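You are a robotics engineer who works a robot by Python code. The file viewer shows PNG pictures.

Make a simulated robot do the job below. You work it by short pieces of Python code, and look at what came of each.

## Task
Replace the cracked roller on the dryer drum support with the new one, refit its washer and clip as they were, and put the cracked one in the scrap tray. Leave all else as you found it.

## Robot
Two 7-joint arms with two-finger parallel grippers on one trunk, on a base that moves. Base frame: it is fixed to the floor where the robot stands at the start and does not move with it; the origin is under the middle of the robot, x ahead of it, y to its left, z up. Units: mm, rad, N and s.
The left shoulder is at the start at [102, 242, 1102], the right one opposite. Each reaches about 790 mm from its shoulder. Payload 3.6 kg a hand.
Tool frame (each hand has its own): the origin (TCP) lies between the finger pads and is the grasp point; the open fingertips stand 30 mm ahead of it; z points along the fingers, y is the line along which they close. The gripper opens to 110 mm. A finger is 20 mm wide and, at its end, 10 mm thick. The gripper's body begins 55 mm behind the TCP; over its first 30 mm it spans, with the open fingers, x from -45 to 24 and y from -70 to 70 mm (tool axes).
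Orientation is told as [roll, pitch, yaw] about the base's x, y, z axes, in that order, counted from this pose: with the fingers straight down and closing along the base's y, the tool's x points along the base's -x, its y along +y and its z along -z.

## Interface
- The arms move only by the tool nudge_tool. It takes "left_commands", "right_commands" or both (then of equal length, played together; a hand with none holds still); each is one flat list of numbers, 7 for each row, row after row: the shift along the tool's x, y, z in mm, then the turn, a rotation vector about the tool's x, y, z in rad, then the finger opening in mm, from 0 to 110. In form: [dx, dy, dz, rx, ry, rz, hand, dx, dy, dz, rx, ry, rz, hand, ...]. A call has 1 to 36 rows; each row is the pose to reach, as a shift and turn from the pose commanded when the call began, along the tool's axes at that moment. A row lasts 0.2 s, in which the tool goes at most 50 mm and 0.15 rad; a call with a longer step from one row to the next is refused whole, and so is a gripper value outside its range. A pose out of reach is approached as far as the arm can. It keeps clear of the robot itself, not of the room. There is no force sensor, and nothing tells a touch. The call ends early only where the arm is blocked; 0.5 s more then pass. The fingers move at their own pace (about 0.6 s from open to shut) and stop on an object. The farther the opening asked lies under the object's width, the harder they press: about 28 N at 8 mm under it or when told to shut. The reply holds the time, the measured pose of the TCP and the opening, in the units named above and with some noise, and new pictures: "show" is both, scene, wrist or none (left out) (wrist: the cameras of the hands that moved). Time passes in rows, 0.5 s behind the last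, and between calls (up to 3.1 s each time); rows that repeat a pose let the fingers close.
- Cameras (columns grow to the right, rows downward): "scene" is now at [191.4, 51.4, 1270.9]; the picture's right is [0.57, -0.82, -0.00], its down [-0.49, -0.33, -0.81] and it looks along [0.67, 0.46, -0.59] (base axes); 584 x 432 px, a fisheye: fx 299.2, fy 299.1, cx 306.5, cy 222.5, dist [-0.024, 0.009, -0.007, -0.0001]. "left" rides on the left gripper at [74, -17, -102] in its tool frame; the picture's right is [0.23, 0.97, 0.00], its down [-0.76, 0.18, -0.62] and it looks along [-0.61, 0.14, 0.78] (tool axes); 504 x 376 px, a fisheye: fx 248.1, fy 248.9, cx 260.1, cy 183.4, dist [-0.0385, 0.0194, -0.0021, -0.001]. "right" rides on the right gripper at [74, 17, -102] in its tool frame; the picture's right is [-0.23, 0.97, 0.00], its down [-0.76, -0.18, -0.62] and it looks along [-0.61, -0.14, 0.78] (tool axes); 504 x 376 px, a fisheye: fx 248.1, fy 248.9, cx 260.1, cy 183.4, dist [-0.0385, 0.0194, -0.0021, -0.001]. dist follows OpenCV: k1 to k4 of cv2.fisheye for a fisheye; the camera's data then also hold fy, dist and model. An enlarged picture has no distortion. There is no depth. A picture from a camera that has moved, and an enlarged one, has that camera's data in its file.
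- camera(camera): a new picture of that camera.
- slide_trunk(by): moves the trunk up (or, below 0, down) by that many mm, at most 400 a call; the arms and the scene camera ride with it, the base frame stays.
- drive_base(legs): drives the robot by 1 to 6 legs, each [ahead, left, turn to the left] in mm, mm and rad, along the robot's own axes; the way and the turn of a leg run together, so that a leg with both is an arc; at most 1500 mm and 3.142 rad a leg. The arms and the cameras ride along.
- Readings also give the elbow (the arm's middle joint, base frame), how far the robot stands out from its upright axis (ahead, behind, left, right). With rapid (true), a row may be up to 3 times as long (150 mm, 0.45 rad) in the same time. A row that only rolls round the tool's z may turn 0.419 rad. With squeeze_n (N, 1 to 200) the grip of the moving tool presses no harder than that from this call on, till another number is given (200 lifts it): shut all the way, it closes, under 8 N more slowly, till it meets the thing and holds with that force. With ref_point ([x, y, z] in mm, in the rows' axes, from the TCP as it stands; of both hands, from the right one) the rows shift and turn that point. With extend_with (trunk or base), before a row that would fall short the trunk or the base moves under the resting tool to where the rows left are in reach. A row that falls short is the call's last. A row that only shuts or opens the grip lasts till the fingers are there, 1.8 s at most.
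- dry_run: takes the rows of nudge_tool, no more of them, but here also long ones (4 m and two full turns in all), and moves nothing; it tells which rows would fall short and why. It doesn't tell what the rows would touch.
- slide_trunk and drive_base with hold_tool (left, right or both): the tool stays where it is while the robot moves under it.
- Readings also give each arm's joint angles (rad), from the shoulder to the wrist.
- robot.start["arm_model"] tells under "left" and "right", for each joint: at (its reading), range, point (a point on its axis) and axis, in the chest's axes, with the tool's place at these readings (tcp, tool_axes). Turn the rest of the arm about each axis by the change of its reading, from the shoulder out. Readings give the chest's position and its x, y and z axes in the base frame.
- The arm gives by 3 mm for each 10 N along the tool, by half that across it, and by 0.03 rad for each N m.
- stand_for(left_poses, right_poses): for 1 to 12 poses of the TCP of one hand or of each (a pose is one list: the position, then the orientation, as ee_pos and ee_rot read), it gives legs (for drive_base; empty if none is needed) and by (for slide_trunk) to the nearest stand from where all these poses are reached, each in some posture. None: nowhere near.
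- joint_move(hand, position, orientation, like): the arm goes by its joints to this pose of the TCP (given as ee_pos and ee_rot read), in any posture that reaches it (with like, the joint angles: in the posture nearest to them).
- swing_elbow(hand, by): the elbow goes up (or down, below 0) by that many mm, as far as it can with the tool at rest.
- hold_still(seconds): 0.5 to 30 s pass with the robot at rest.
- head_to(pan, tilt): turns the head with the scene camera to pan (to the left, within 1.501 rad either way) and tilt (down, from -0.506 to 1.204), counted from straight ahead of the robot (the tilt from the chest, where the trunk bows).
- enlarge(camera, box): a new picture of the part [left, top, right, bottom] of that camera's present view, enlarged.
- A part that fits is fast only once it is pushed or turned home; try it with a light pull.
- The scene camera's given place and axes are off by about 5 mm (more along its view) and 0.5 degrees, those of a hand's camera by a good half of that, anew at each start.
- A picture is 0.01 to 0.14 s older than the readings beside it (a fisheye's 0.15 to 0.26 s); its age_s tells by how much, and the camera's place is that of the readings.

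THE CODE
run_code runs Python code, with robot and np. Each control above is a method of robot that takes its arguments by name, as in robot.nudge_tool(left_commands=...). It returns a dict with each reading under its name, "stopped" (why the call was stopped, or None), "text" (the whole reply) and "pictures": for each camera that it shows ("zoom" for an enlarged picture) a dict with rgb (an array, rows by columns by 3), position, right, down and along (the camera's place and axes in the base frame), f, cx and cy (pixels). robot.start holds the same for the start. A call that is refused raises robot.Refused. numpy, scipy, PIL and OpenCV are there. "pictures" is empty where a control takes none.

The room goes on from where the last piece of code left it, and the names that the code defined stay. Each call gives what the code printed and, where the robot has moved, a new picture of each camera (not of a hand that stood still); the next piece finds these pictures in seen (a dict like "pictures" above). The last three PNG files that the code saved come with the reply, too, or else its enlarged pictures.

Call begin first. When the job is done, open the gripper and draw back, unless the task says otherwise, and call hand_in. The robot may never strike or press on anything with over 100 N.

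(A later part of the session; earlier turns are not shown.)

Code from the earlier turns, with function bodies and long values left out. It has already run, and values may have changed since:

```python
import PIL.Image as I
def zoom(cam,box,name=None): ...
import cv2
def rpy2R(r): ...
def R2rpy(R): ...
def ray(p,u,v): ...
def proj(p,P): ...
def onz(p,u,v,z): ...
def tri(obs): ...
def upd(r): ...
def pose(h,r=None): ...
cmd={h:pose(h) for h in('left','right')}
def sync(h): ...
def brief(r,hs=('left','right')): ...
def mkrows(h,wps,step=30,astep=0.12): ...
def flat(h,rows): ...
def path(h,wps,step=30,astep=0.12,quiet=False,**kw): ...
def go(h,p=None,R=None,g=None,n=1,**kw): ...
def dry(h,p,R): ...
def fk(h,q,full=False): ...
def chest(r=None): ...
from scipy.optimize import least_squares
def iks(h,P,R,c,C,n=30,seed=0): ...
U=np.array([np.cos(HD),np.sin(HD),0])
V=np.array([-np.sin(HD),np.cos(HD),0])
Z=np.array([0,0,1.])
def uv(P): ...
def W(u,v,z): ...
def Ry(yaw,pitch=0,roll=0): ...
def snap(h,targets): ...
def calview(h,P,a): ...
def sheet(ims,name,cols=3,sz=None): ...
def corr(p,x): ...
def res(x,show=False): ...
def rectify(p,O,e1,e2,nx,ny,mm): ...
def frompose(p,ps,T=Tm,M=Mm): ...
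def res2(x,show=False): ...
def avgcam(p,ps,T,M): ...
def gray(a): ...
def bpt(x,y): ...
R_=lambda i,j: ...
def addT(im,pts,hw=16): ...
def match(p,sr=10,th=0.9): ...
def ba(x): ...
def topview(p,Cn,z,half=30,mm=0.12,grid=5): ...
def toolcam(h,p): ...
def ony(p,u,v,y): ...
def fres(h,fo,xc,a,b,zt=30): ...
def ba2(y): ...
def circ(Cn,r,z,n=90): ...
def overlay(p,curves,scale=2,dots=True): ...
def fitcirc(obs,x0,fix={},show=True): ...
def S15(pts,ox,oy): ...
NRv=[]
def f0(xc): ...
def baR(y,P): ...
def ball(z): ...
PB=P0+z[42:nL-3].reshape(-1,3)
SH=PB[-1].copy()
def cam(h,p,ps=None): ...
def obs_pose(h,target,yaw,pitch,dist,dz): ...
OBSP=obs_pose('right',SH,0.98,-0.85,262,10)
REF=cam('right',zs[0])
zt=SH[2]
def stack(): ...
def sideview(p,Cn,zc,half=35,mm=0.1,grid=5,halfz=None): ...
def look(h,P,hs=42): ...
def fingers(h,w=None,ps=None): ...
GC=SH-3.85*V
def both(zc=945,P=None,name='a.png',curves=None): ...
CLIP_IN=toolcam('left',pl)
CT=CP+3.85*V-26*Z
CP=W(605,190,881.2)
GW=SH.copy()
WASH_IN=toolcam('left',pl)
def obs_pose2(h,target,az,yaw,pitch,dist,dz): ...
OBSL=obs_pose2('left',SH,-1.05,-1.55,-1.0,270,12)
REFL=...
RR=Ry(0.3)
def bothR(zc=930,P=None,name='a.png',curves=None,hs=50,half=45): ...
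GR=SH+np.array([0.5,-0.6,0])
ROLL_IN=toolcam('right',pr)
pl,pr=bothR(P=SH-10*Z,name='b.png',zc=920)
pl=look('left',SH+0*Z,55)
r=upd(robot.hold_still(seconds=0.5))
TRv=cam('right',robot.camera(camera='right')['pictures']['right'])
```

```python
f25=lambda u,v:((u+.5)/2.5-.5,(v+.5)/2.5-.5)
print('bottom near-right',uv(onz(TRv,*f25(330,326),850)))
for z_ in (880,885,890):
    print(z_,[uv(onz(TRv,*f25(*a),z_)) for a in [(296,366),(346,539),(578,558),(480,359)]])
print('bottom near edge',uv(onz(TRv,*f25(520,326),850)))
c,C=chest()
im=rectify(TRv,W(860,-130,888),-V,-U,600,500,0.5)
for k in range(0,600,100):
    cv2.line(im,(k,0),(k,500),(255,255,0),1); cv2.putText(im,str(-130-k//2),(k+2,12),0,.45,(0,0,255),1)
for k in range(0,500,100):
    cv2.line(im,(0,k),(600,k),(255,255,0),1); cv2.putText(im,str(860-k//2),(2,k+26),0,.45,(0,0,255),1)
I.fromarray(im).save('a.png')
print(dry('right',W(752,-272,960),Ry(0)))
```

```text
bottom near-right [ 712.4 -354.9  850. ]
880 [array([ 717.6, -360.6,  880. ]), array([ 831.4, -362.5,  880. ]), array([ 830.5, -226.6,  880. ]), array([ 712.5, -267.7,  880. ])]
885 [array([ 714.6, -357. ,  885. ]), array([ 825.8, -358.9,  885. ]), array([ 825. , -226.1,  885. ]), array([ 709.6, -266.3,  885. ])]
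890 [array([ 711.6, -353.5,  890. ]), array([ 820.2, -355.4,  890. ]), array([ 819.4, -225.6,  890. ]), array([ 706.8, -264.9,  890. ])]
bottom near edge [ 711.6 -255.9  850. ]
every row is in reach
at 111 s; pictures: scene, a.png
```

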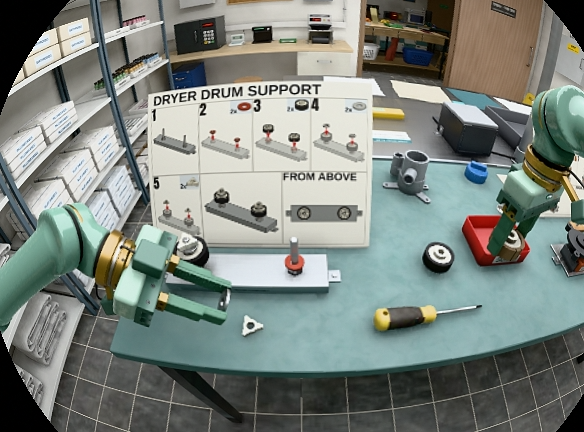

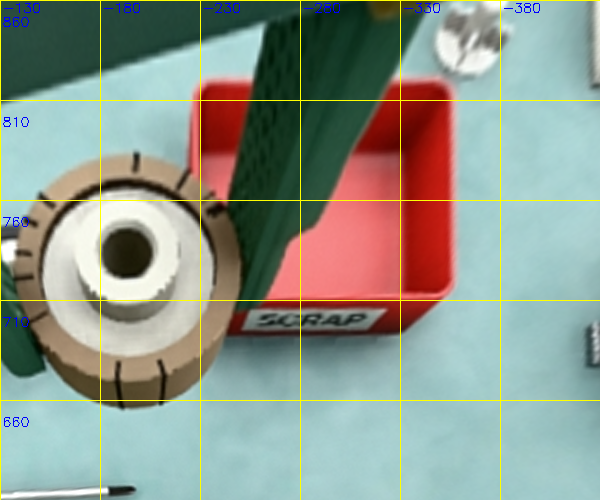

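```python
print('pump board corner',uv(onz(TRv,*f25(245,522),850)))
TP=W(764,-291,891.5)
r=path('right',[dict(p=TP+85*Z,R=Ry(0.1),step=25),dict(p=TP+45*Z,step=15)])
print(r['right_joint angles'],uv(r['right_elbow']))
r=upd(robot.hold_still(seconds=0.5))
v_=cam('right',robot.camera(camera='right')['pictures']['right'])
rim=np.array([W(u,v,888) for u in np.linspace(711,822,30) for v in(-225,-357)]+[W(u,v,888) for v in np.linspace(-225,-357,30) for u in(711,822)])
I.fromarray(overlay(v_,[circ(TP,1,850),rim],2)).save('a.png')
zoom('scene',[450,180,550,280],'b.png');
```

```text
pump board corner [ 859.9 -467.   850. ]
right [815.5, -55.7, 935.8] [-0.005, -0.001, 0.399] w 57.6 err [-0.   1.4 -0.7]
[2.075, 0.948, -1.963, 1.349, 2.299, -1.745, 0.789] [ 483.7 -361.4 1157.7]
at 113 s; pictures: scene, right, a.png, b.png
```

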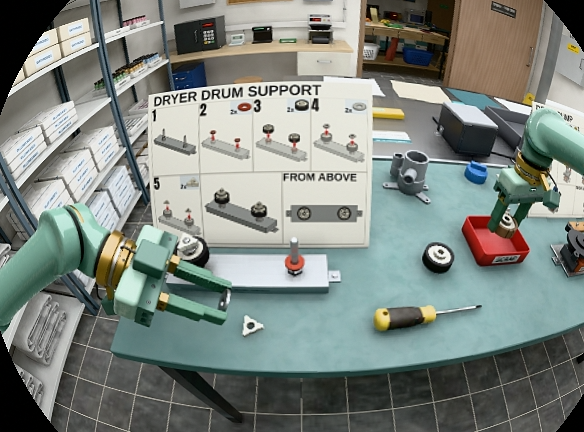

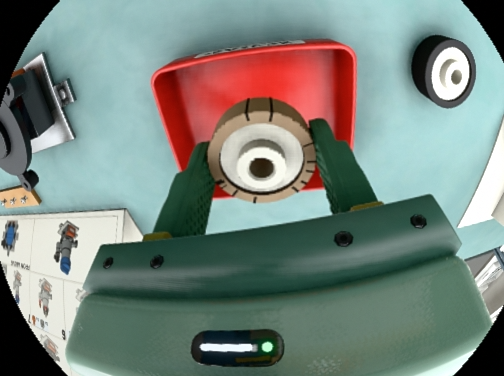

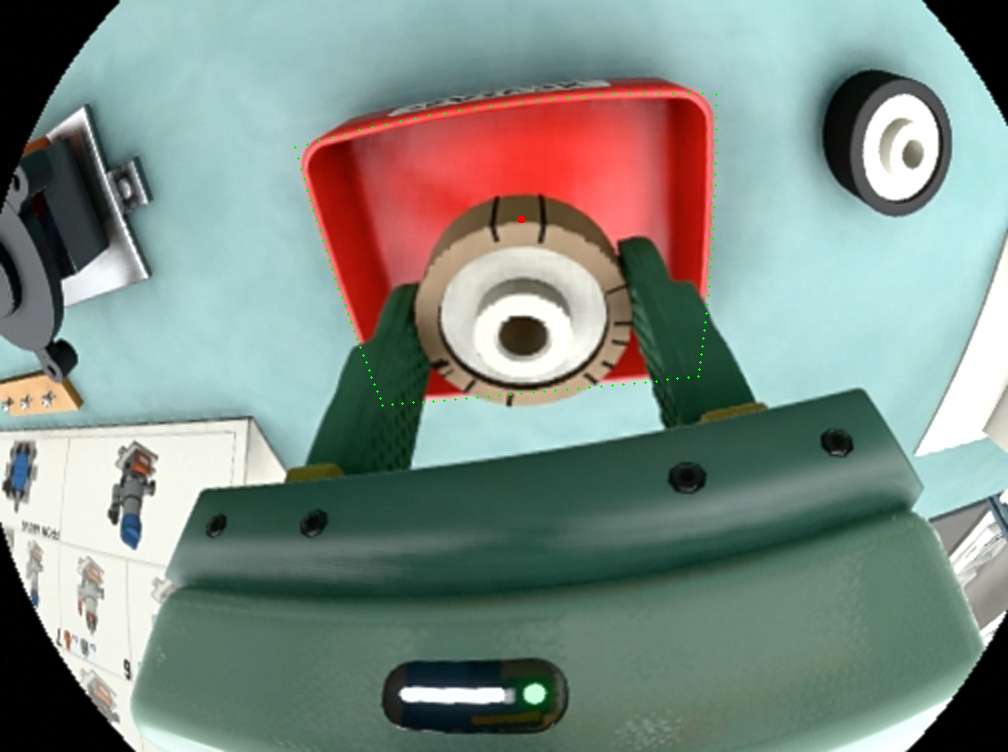

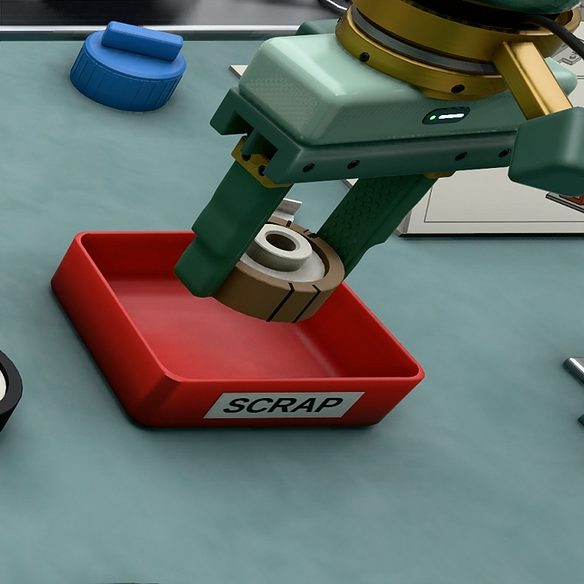

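```python
r=path('right',[dict(p=TP+8*Z,step=8),dict(p=TP,step=2)])
r=go('right',g=70,n=3)
r=path('right',[dict(p=TP+30*Z,step=8),dict(p=TP+80*Z,step=20)])
r=upd(robot.hold_still(seconds=0.5))
I.fromarray(look('right',TP-30*Z,90)['rgb']).save('a.png')
NR=W(735,-128,884)
r=path('right',[dict(p=W(715,-130,965),R=RR,g=84,step=25)])
r=upd(robot.hold_still(seconds=0.5))
n1=look('right',NR,42); n0=cam('right',NRv[0][1],NRv[0][0])
I.fromarray(np.hstack([overlay(n0,[],1.5),overlay(n1,[],1.5)])).save('b.png')
```

```text
right [815.9, -57.3, 891.6] [-0.003, -0.001, 0.399] w 57.6 err [ 0.4 -0.2  0.1]
right [814.9, -57.5, 891.0] [-0.002, 0.002, 0.389] w 69.7 err [-0.6 -0.4 -0.5]
right [816.0, -56.1, 972.5] [-0.002, 0.0, 0.389] w 69.7 err [0.5 1.  1. ]
right [721.1, 83.7, 964.1] [-0.006, 0.0, 0.592] w 83.8 err [-0.9  0.9 -0.9]
at 121 s; pictures: scene, right, a.png, b.png
```

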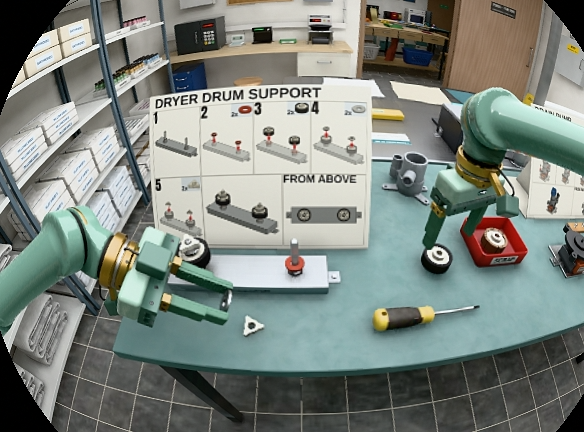

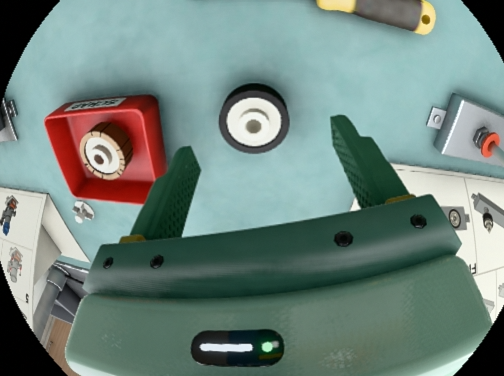

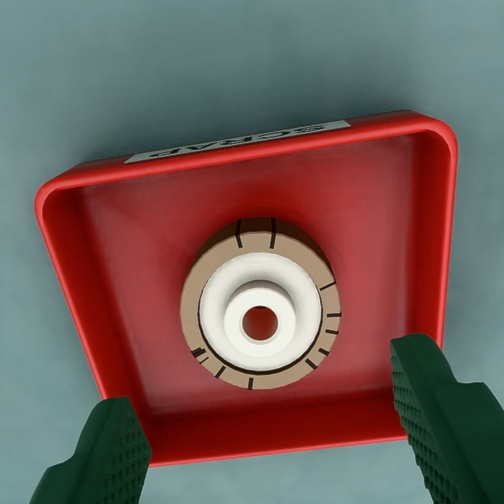

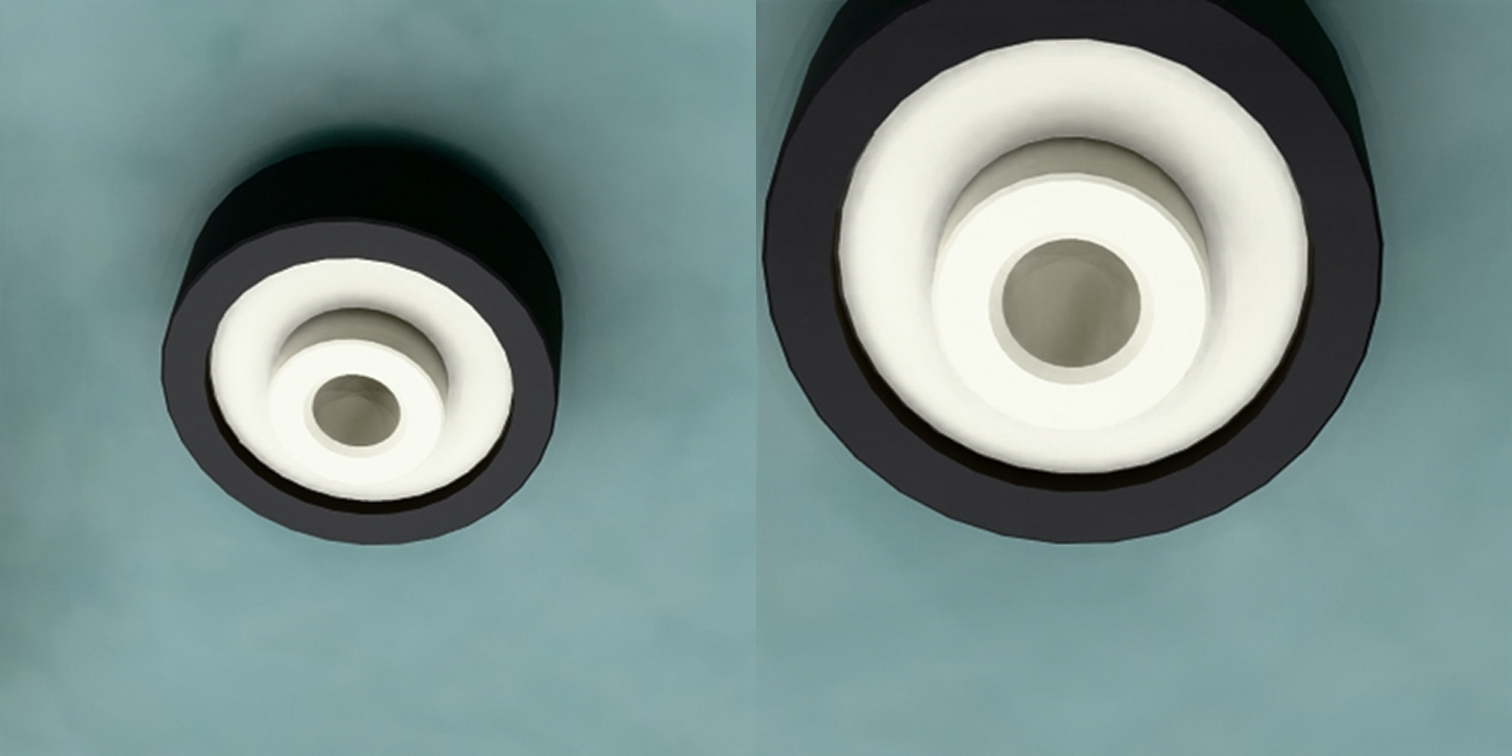

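```python
a=S15([(356,411)],0,0)[0]; b=S15([(1071,308)],756,0)[0]
print(uv(onz(n0,*a,884)),uv(onz(n1,*b,884)),uv(tri([(n0,*a),(n1,*b)])[0]))
y=fitcirc([(n1,S15([(763,255),(1383,245),(1075,543),(820,415),(1340,405),(850,55),(1300,60)],756,0))],[*W(725,-130,0)[:2],29,878],fix={3:878})
NR=onz(n1,*b,884)
pl=look('left',NR-17*Z,30)
I.fromarray(sideview(pl,NR,868,half=40,halfz=30)).save('a.png')
```

```text
[ 727.3 -135.6  884. ] [ 727.6 -135.   884. ] [ 727.3 -135.3  884.3]
centre [ 727.7 -134.9  878. ] r 29.27 rms 0.12
at 121 s; pictures: a.png
```

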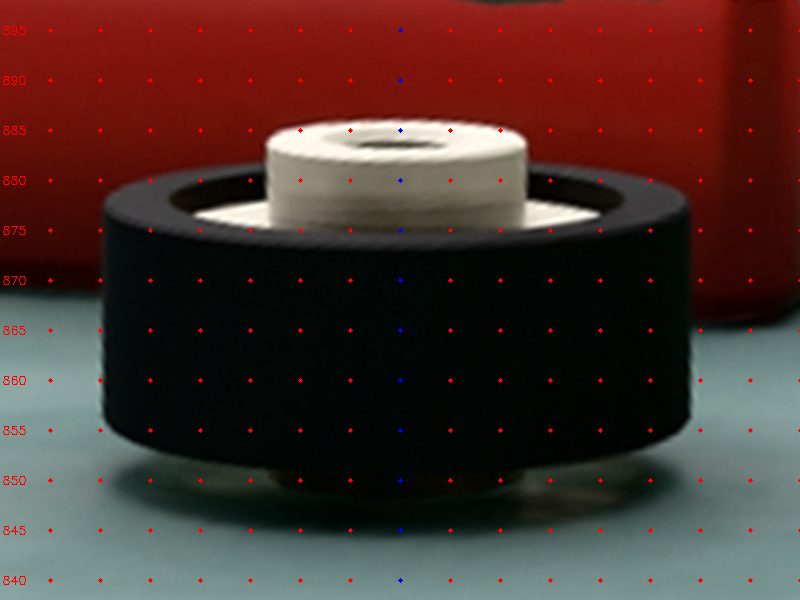

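```python
GN=NR+np.array([0.4,-0.5,0]); GN[2]=888.8
r=path('right',[dict(p=GN+45*Z,step=15),dict(p=GN,step=8)])
r=go('right',g=64,n=2)
r=go('right',g=45,n=4)
r=path('right',[dict(p=GN+20*Z,step=5),dict(p=GN+125*Z,step=25)])
r=upd(robot.hold_still(seconds=0.5))
P,R=pose('right')
pr=look('right',P+R@[0,0,10],55); q=toolcam('right',pr)
def toolview(q,z,half=35,mm=0.1):
    n=int(2*half/mm); im=rectify(q,np.array([-half,half,z]),np.array([0,-1.,0]),np.array([1.,0,0]),n,n,mm).copy()
    for k in np.arange(-half,half+.1,5):
        for l in np.arange(-half,half+.1,5):
            cv2.circle(im,(int(round((k+half)/mm)),int(round((l+half)/mm))),2,(255,0,0) if (k or l) else (0,0,255),-1)
    return im
I.fromarray(np.hstack([toolview(q,4),toolview(ROLL_IN,4)])).save('a.png')
```

```text
right [736.0, 82.0, 888.9] [-0.004, -0.001, 0.594] w 83.8 err [0.1 0.9 0.1]
right [735.9, 82.0, 888.8] [-0.004, 0.0, 0.594] w 63.3 err [-0.   0.9  0. ]
right [735.6, 81.9, 889.0] [-0.004, 0.0, 0.594] w 57.7 err [-0.3  0.8  0.2]
right [735.5, 82.0, 1013.4] [-0.004, 0.0, 0.594] w 57.7 err [-0.4  0.9 -0.4]
at 128 s; pictures: scene, right, a.png
```

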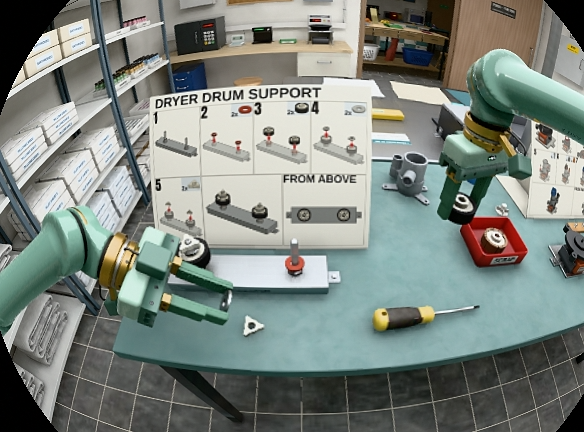

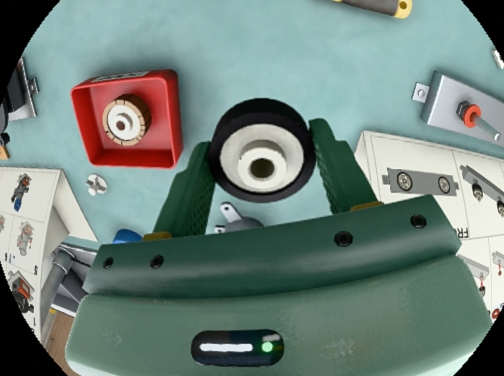

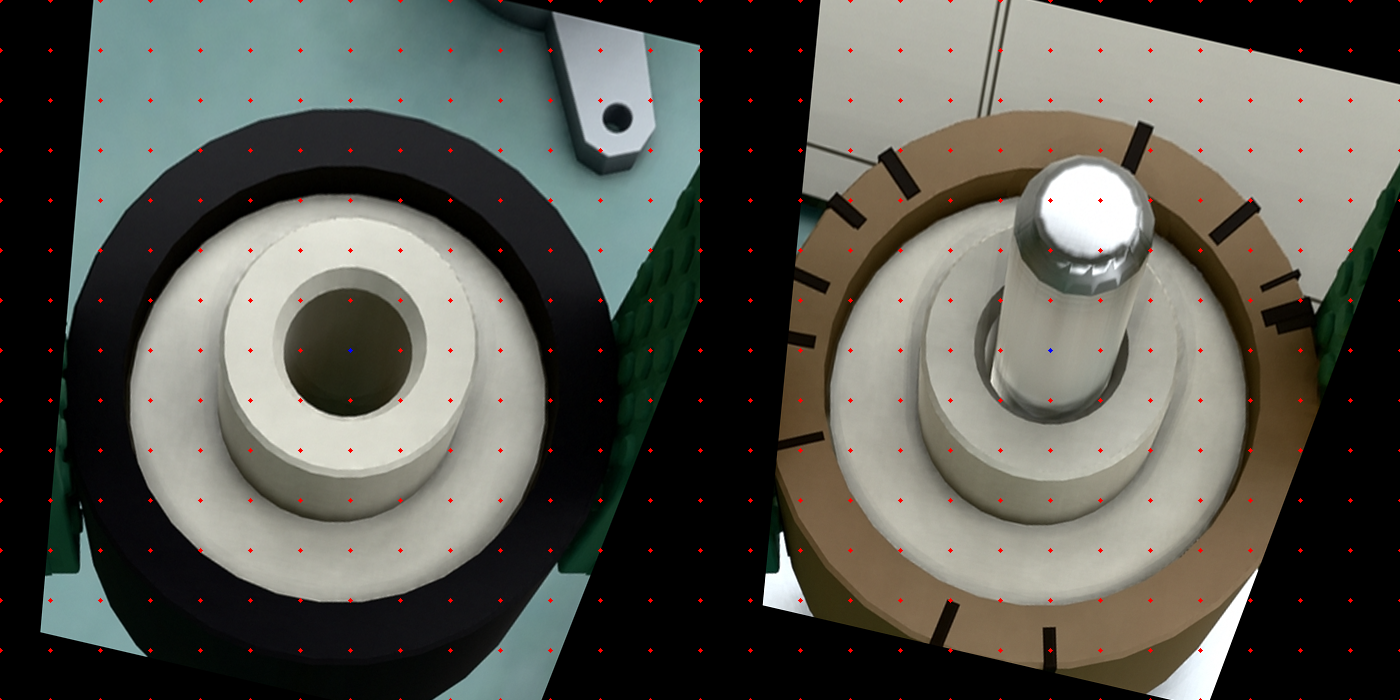

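```python
def refine(h,targets=None):
    """true TCP pose from board matches"""
    ps=pose(h)
    full,zs=snap(h,targets or [(W(795,215,925),60),(W(800,40,925),60)])
    cs=[cam(h,z,ps) for z in zs]; obs=[]
    for j,q in enumerate(cs):
        for k,uvp in match(q,th=0.88).items(): obs.append((j,k,uvp))
    def f(d):
        cc=[corr(q,d) for q in cs]
        return np.r_[np.concatenate([(proj(cc[j],PB[k])-uvp)/0.5 for j,k,uvp in obs]) if obs else [],d[:3]/0.5,d[3:]/0.0012]
    s=least_squares(f,np.zeros(6),x_scale=[1,1,1,.003,.003,.003],loss='soft_l1')
    q=corr(cs[0],s.x); t=toolcam(h,zs[0])
    Mw=np.array([q['right'],q['down'],q['along']]).T; Mt=np.array([t['right'],t['down'],t['along']]).T
    R=Mw@Mt.T; P=q['position']-R@t['position']
    print('refine',h,'n',len(obs),'rms %.2f'%np.sqrt(np.mean(s.fun**2)),'TCP',uv(P),'read',uv(ps[0]),'cmd',uv(cmd[h][0]),'rpy',R2rpy(R))
    return P,R
GR2=SH+np.array([0.3,-0.9,0])-0.4*(RR@[-1,0,0]); GR2[2]=933.0
r=path('right',[dict(p=W(700,-20,1014),step=30),dict(p=GR2+80*Z,step=30),dict(p=GR2+54.5*Z,step=6)])
r=upd(robot.hold_still(seconds=0.7)); brief(r,('right',))
P,R=refine('right'); print('bore bottom rel shaft',uv(P+R@[-0.5,0,38]-SH))
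pl=look('left',SH,42); I.fromarray(sideview(pl,SH,945,half=35,halfz=30)).save('a.png')
ps=look('scene',SH,25) if False else None
zoom('scene',[269,215,319,265],'b.png');
```

```text
right [635.7, 326.7, 986.4] [-0.004, 0.0, 0.594] w 57.7 err [-0.9  1.4 -1.1]
right [635.8, 326.5, 986.7] [-0.004, 0.0, 0.594] w 57.7 err [-0.8  1.2 -0.8]
refine right n 3 rms 0.24 TCP [703.8 128.  986.7] read [703.1 128.2 986.7] cmd [703.5 126.9 987.5] rpy [-0.004  0.001  0.593]
bore bottom rel shaft [0.4 0.1 4.4]
at 132 s; pictures: scene, right, a.png, b.png
```

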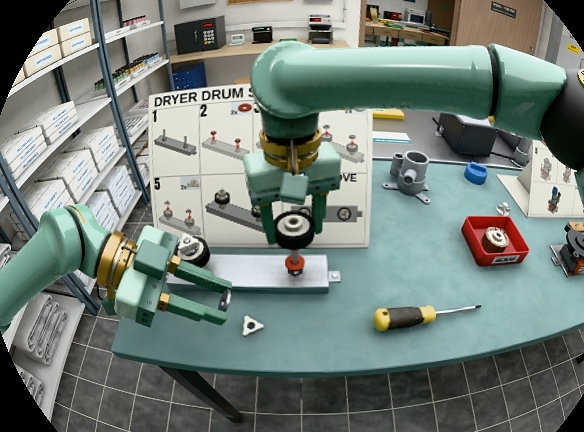

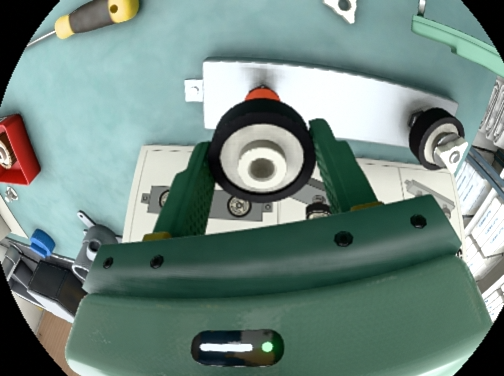

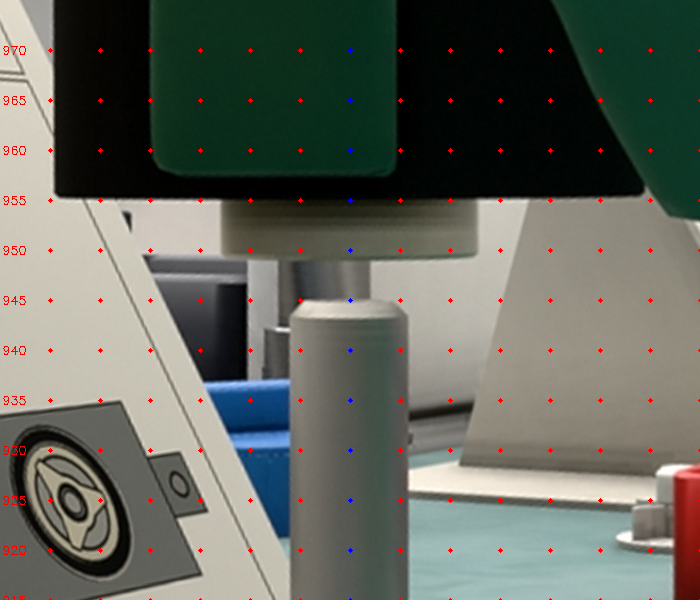

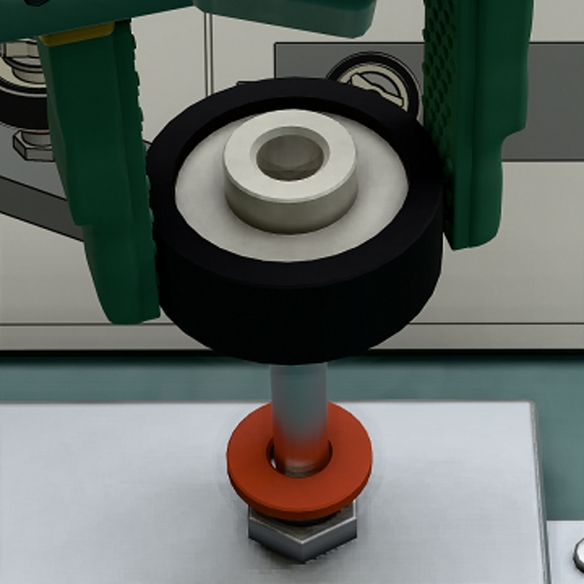

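```python
r=go('right',GR2+41.5*Z,step=1.3)
err=pose('right')[0]-cmd['right'][0]
if err[2]<1.0 and not r['stopped']:
    r=go('right',GR2+20*Z,step=3)
    err=pose('right')[0]-cmd['right'][0]
    if err[2]<1.0 and not r['stopped']:
        r=go('right',GR2+3*Z,step=3)
r=upd(robot.hold_still(seconds=0.5))
pl,pr=bothR(P=SH-10*Z,name='a.png',zc=920)
```

```text
right [635.8, 326.4, 973.1] [-0.004, 0.0, 0.594] w 57.7 err [-0.8  1.1 -1.4]
right [635.8, 325.9, 951.6] [-0.004, 0.0, 0.594] w 57.7 err [-0.8  0.6 -1.4]
right [635.8, 326.0, 934.9] [-0.004, 0.0, 0.594] w 57.7 err [-0.8  0.7 -1.1]
at 138 s; pictures: scene, right, a.png
```

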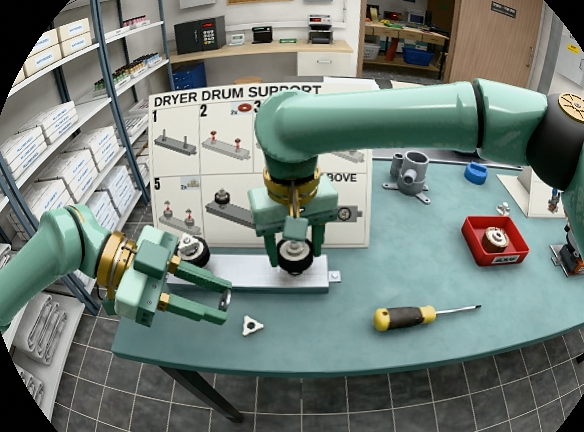

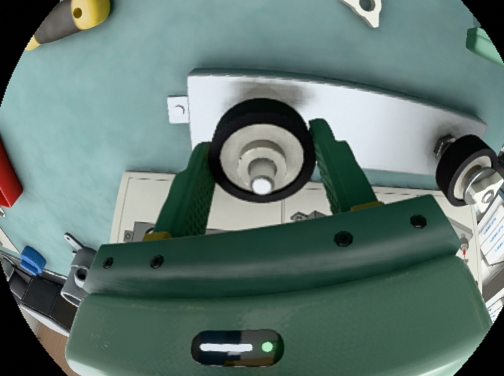

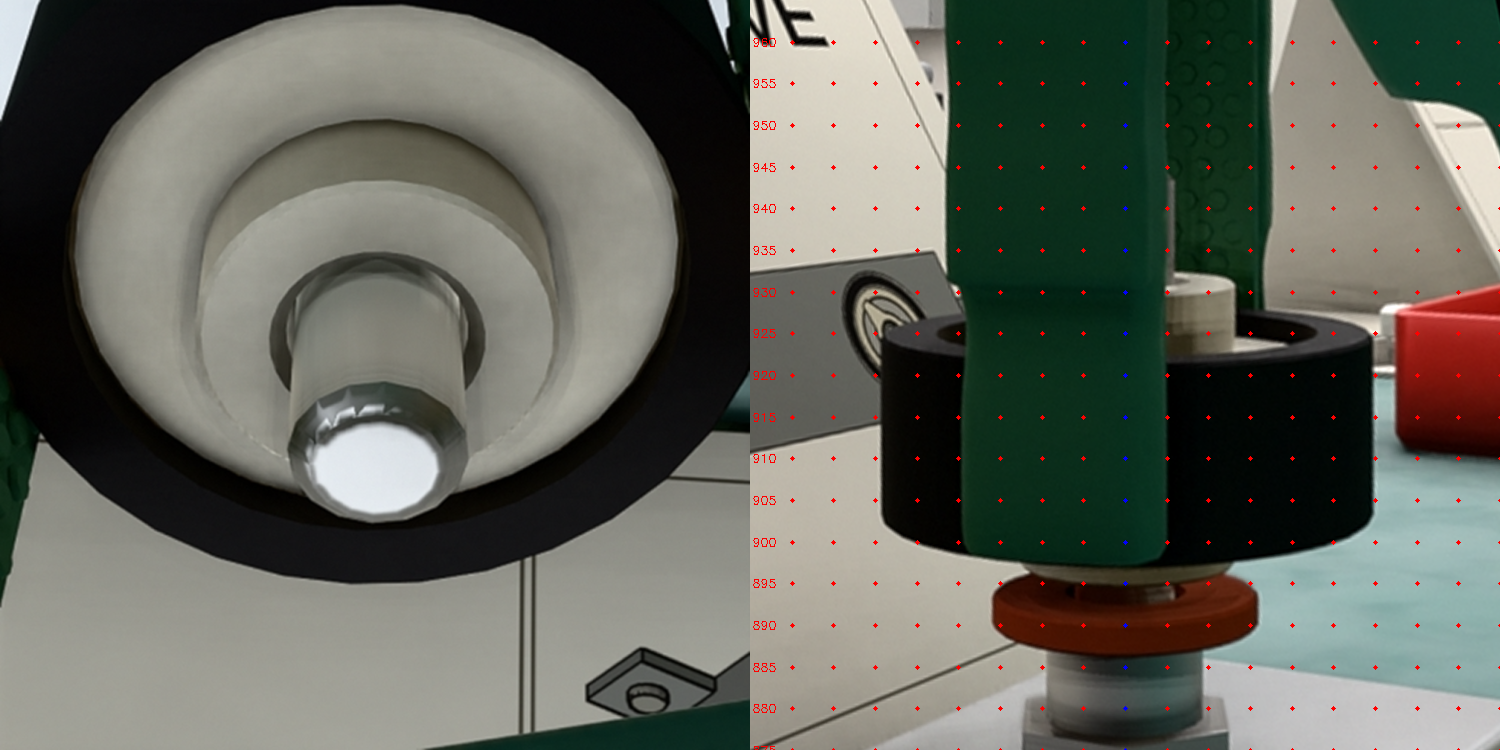

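```python
r=go('right',GR2-1.2*Z,step=1)
r=go('right',g=80,n=3)
r=path('right',[dict(p=GR2+30*Z,step=8),dict(p=GR2+80*Z,step=20)])
r=upd(robot.hold_still(seconds=0.5))
pl=look('left',SH-25*Z)
I.fromarray(np.hstack([sideview(REFL,SH,915),sideview(pl,SH,915)])).save('a.png')
r=path('right',[dict(p=W(650,20,1030),R=Ry(0.7,-0.4),g=110),dict(p=OBSP[0]+50*Z,R=OBSP[1]),dict(p=OBSP[0],step=20)])
print(r['right_joint angles'],r['right_elbow'])
```

```text
right [637.0, 325.9, 932.0] [-0.004, -0.001, 0.594] w 57.7 err [0.4 0.6 0.2]
right [636.1, 326.1, 930.2] [-0.004, 0.0, 0.594] w 79.9 err [-0.5  0.8 -1.6]
right [635.9, 325.6, 1012.6] [-0.003, 0.0, 0.594] w 79.9 err [-0.7  0.3 -0.4]
right [612.8, 192.0, 940.4] [0.002, -0.847, 1.274] w 109.8 err [ 0.1  0.7 -1. ]
[1.703, 1.066, -1.642, 2.377, 1.267, -0.831, 0.737] [552.8, -231.4, 1092.6]
at 146 s; pictures: scene, right, a.png
```

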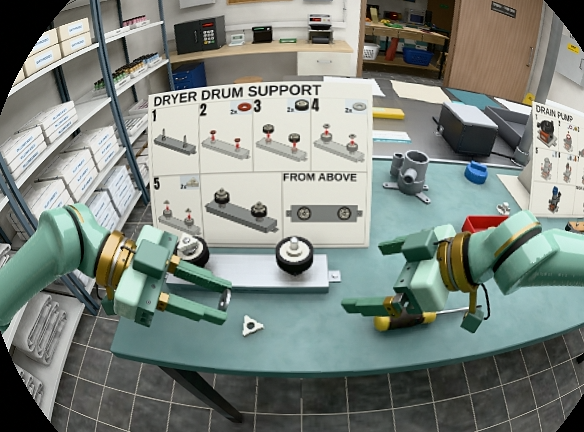

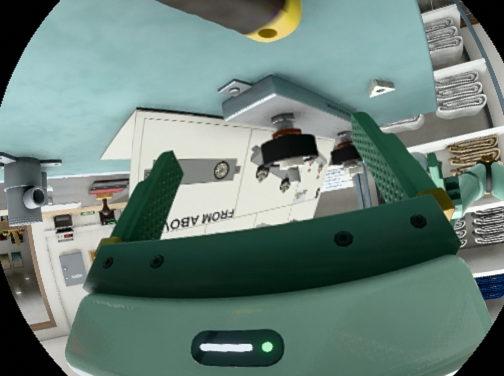

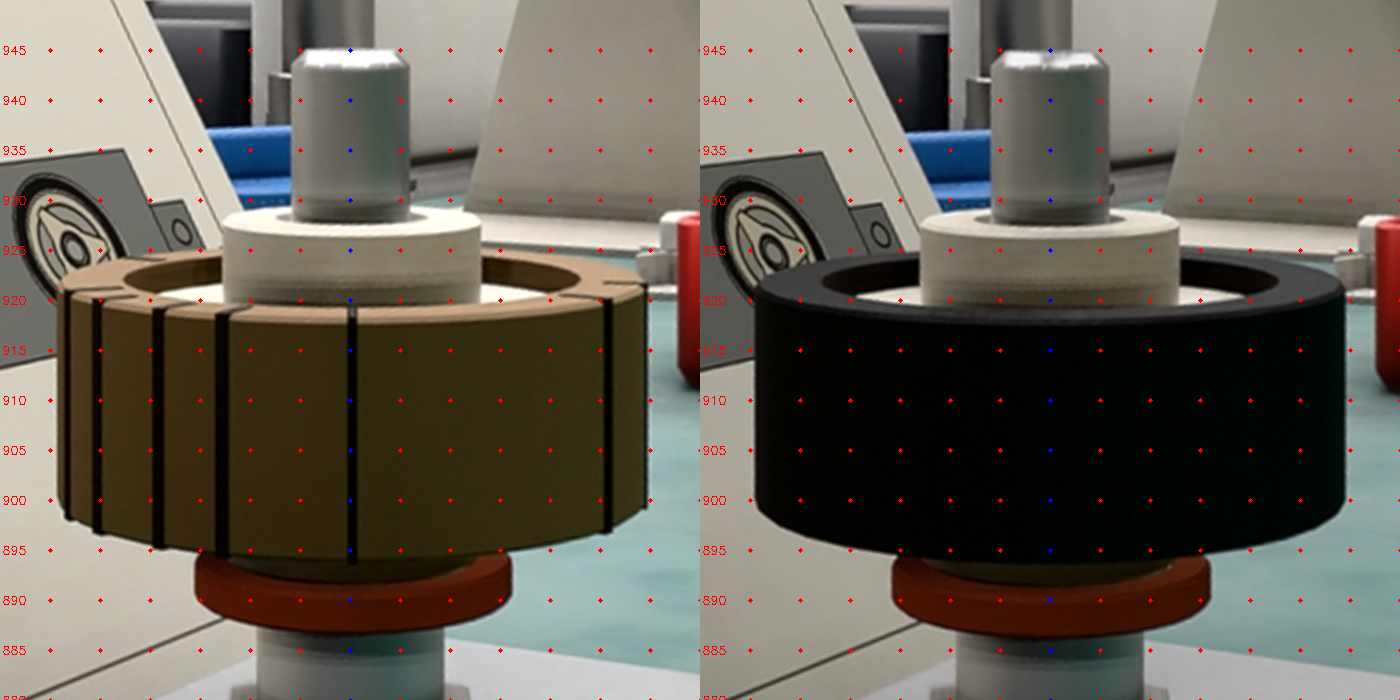

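```python
P,R=OBSL
r=path('left',[dict(p=P+50*Z,step=15),dict(p=W(620,230,1030),R=Ry(-0.7,-0.3)),dict(p=GW+70*Z,R=Ry(0)),dict(p=GW+35*Z,step=15),dict(p=GW+20*Z,step=5)],astep=0.1)
print(r['left_joint angles'])
r=upd(robot.hold_still(seconds=0.7)); brief(r,('left',))
P,R=refine('left',[(W(795,200,915),60),(W(800,60,915),60)])
pl,pr=both(zc=945,P=SH,name='a.png')
I.fromarray(np.hstack([toolview(toolcam('left',pl),24,25),toolview(WASH_IN,24,25)])).save('b.png')
```

```text
left [636.7, 327.0, 975.6] [0.0, -0.004, 0.293] w 34.7 err [ 0.1  0.5 -0.4]
[1.998, 0.206, -1.672, 1.494, 2.358, -1.852, 1.862]
left [636.6, 326.9, 975.7] [0.0, -0.004, 0.293] w 34.7 err [ 0.   0.4 -0.3]
refine left n 3 rms 0.47 TCP [704.5 127.8 975.7] read [704.  128.4 975.7] cmd [703.9 128.  976. ] rpy [-0.001 -0.005  0.292]
at 153 s; pictures: scene, left, a.png, b.png
```

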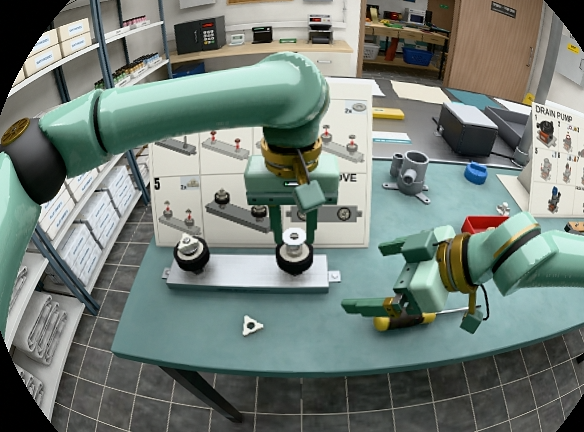

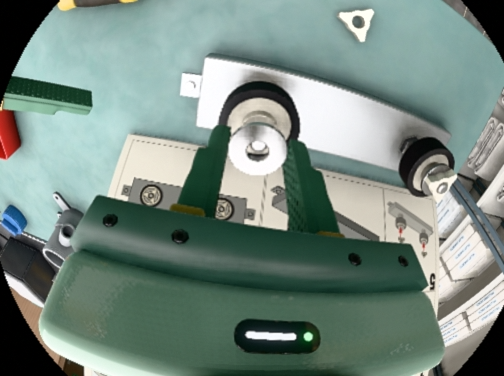

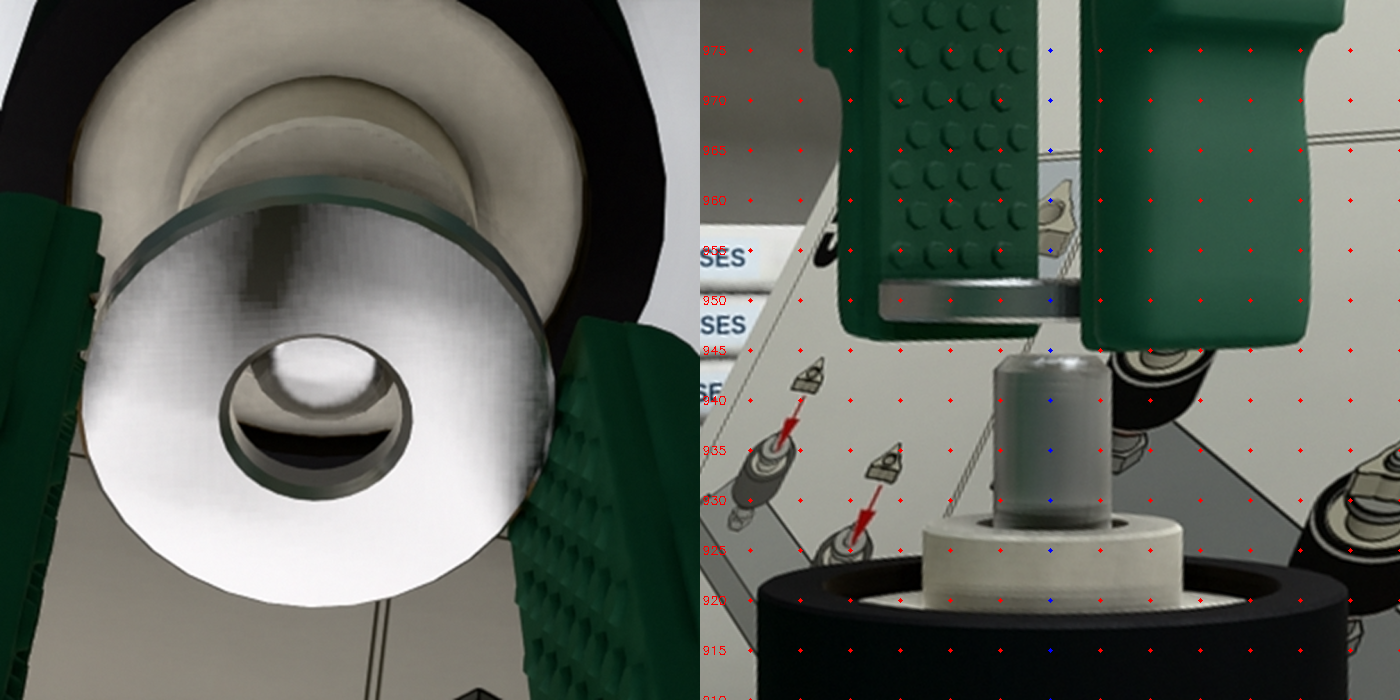

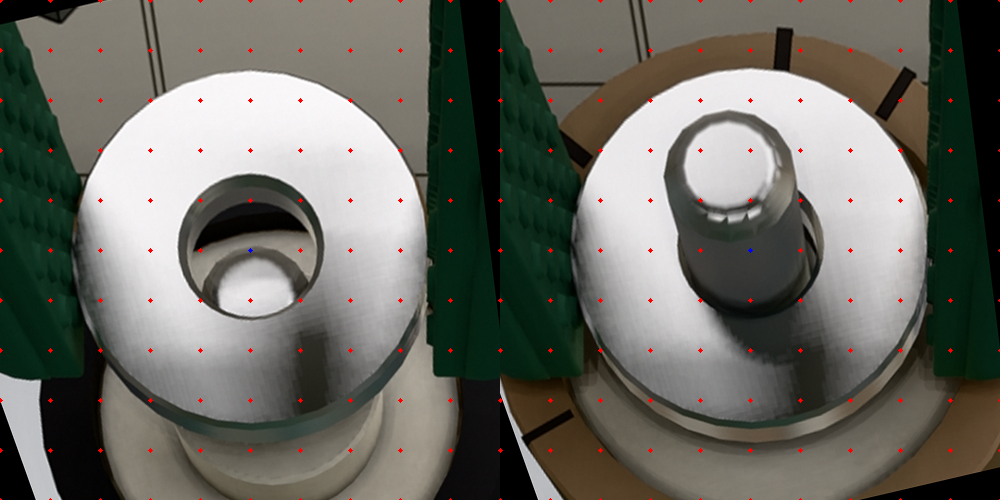

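```python
GW2=GW-0.7*U+0.5*V
r=path('left',[dict(p=GW2+19*Z),dict(p=GW2+9*Z,step=1.3)])
err=pose('left')[0]-cmd['left'][0]
if err[2]<1.5 and not r['stopped']:
    r=go('left',GW2-0.2*Z,step=1.5)
r=upd(robot.hold_still(seconds=0.5))
pl,pr=both(zc=935,P=SH-10*Z,name='a.png')
```

```text
left [634.8, 325.3, 965.1] [0.0, -0.006, 0.293] w 34.7 err [-1.  -1.4  0.1]
left [635.6, 327.3, 956.3] [-0.001, -0.006, 0.293] w 34.7 err [-0.2  0.6  0.5]
at 157 s; pictures: scene, left, a.png
```

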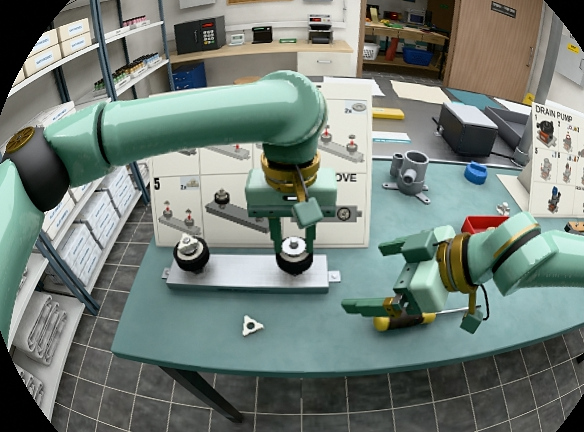

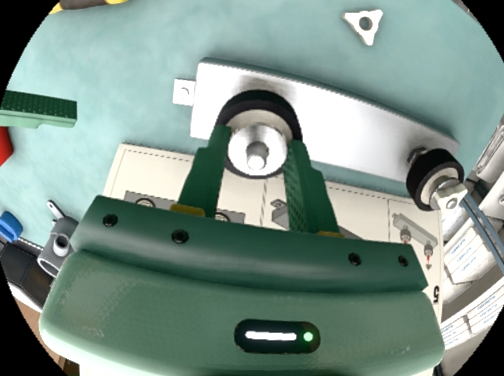

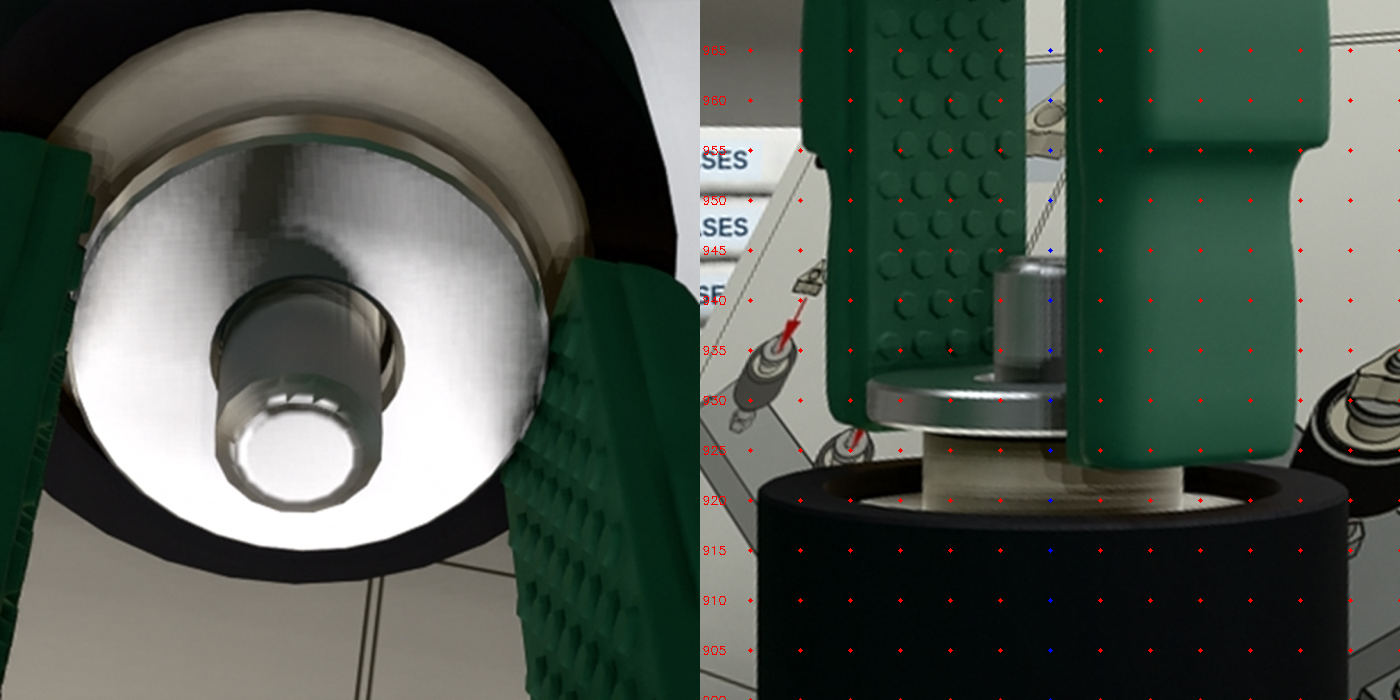

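```python
r=go('left',GW-0.4*U-0.1*V-0.9*Z,n=2)
r=go('left',g=50,n=3)
r=path('left',[dict(p=GW+25*Z,step=6),dict(p=GW+50*Z,step=15)])
r=upd(robot.hold_still(seconds=0.5))
pr=look('right',SH-20*Z); I.fromarray(np.hstack([sideview(REF,SH,920),sideview(pr,SH,920)])).save('a.png')
r=path('left',[dict(p=W(605,190,1000),step=25,g=46),dict(p=CP+35*Z,step=25),dict(p=CP+14*Z,step=8)])
r=upd(robot.hold_still(seconds=0.7)); brief(r,('left',))
pl=look('left',CT); I.fromarray(topview(pl,CT,859)).save('b.png')
```

```text
left [637.1, 326.7, 953.9] [0.0, -0.006, 0.293] w 34.7 err [ 0.9  0.5 -1.2]
left [637.2, 326.4, 953.8] [0.0, -0.004, 0.293] w 50.0 err [ 1.   0.2 -1.3]
left [636.5, 325.9, 1006.6] [0.0, -0.004, 0.293] w 50.0 err [-0.1 -0.6  0.6]
left [524.5, 357.6, 895.4] [0.0, -0.004, 0.293] w 45.9 err [0.5 0.4 0.2]
left [524.6, 357.8, 895.4] [0.0, -0.004, 0.293] w 45.9 err [0.6 0.6 0.2]
at 164 s; pictures: scene, left, a.png, b.png
```

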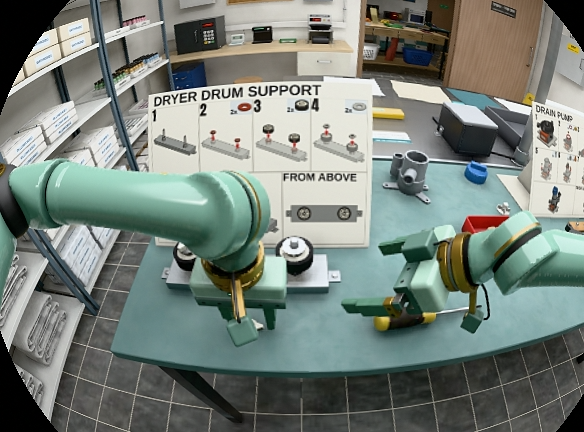

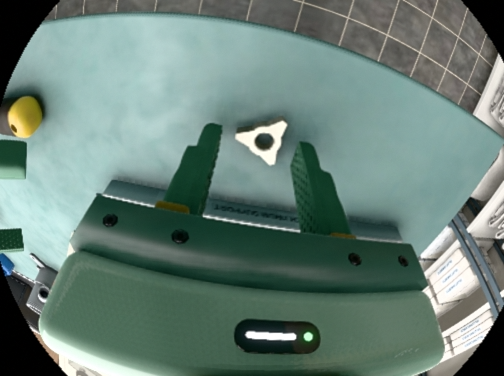

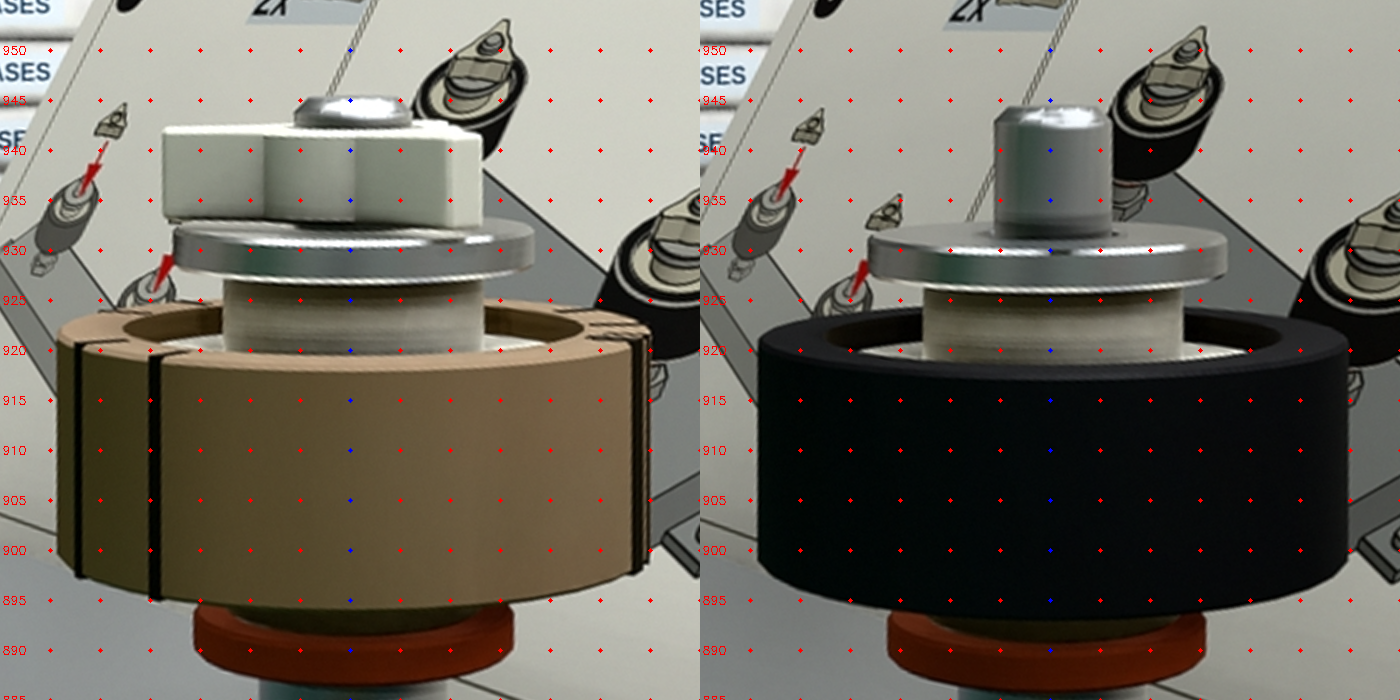

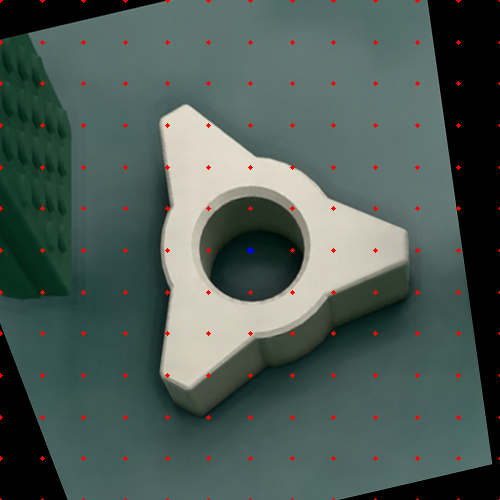

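```python
CP2=W(605.2,190,882.2)
r=go('left',CP2,step=4)
r=go('left',g=34,n=2)
r=go('left',g=15,n=4)
r=path('left',[dict(p=CP2+15*Z,step=5),dict(p=W(605,190,1005),step=25),dict(p=GC+42*Z,step=25),dict(p=GC+17*Z,step=6)])
r=upd(robot.hold_still(seconds=0.7)); brief(r,('left',))
P,R=refine('left',[(W(795,200,915),60),(W(800,60,915),60)])
pl,pr=both(zc=945,P=SH,name='a.png')
I.fromarray(np.hstack([toolview(toolcam('left',pl),22.3,25),toolview(CLIP_IN,22.3,25)])).save('b.png')
```

```text
left [525.5, 357.0, 881.8] [0.002, -0.004, 0.293] w 45.9 err [ 1.3 -0.2 -0.4]
left [525.0, 356.7, 881.3] [0.002, -0.004, 0.293] w 33.8 err [ 0.8 -0.5 -0.9]
left [523.4, 357.5, 883.4] [0.002, -0.002, 0.293] w 28.9 err [-0.8  0.3  1.2]
left [638.3, 323.7, 981.1] [0.002, -0.002, 0.293] w 28.9 err [ 0.6  0.9 -0.4]
left [638.3, 323.6, 981.2] [0.002, -0.002, 0.293] w 28.9 err [ 0.6  0.8 -0.3]
refine left n 3 rms 0.53 TCP [704.5 124.1 981.4] read [704.7 124.7 981.2] cmd [703.9 124.1 981.5] rpy [ 0.001 -0.003  0.293]
at 172 s; pictures: scene, left, a.png, b.png
```

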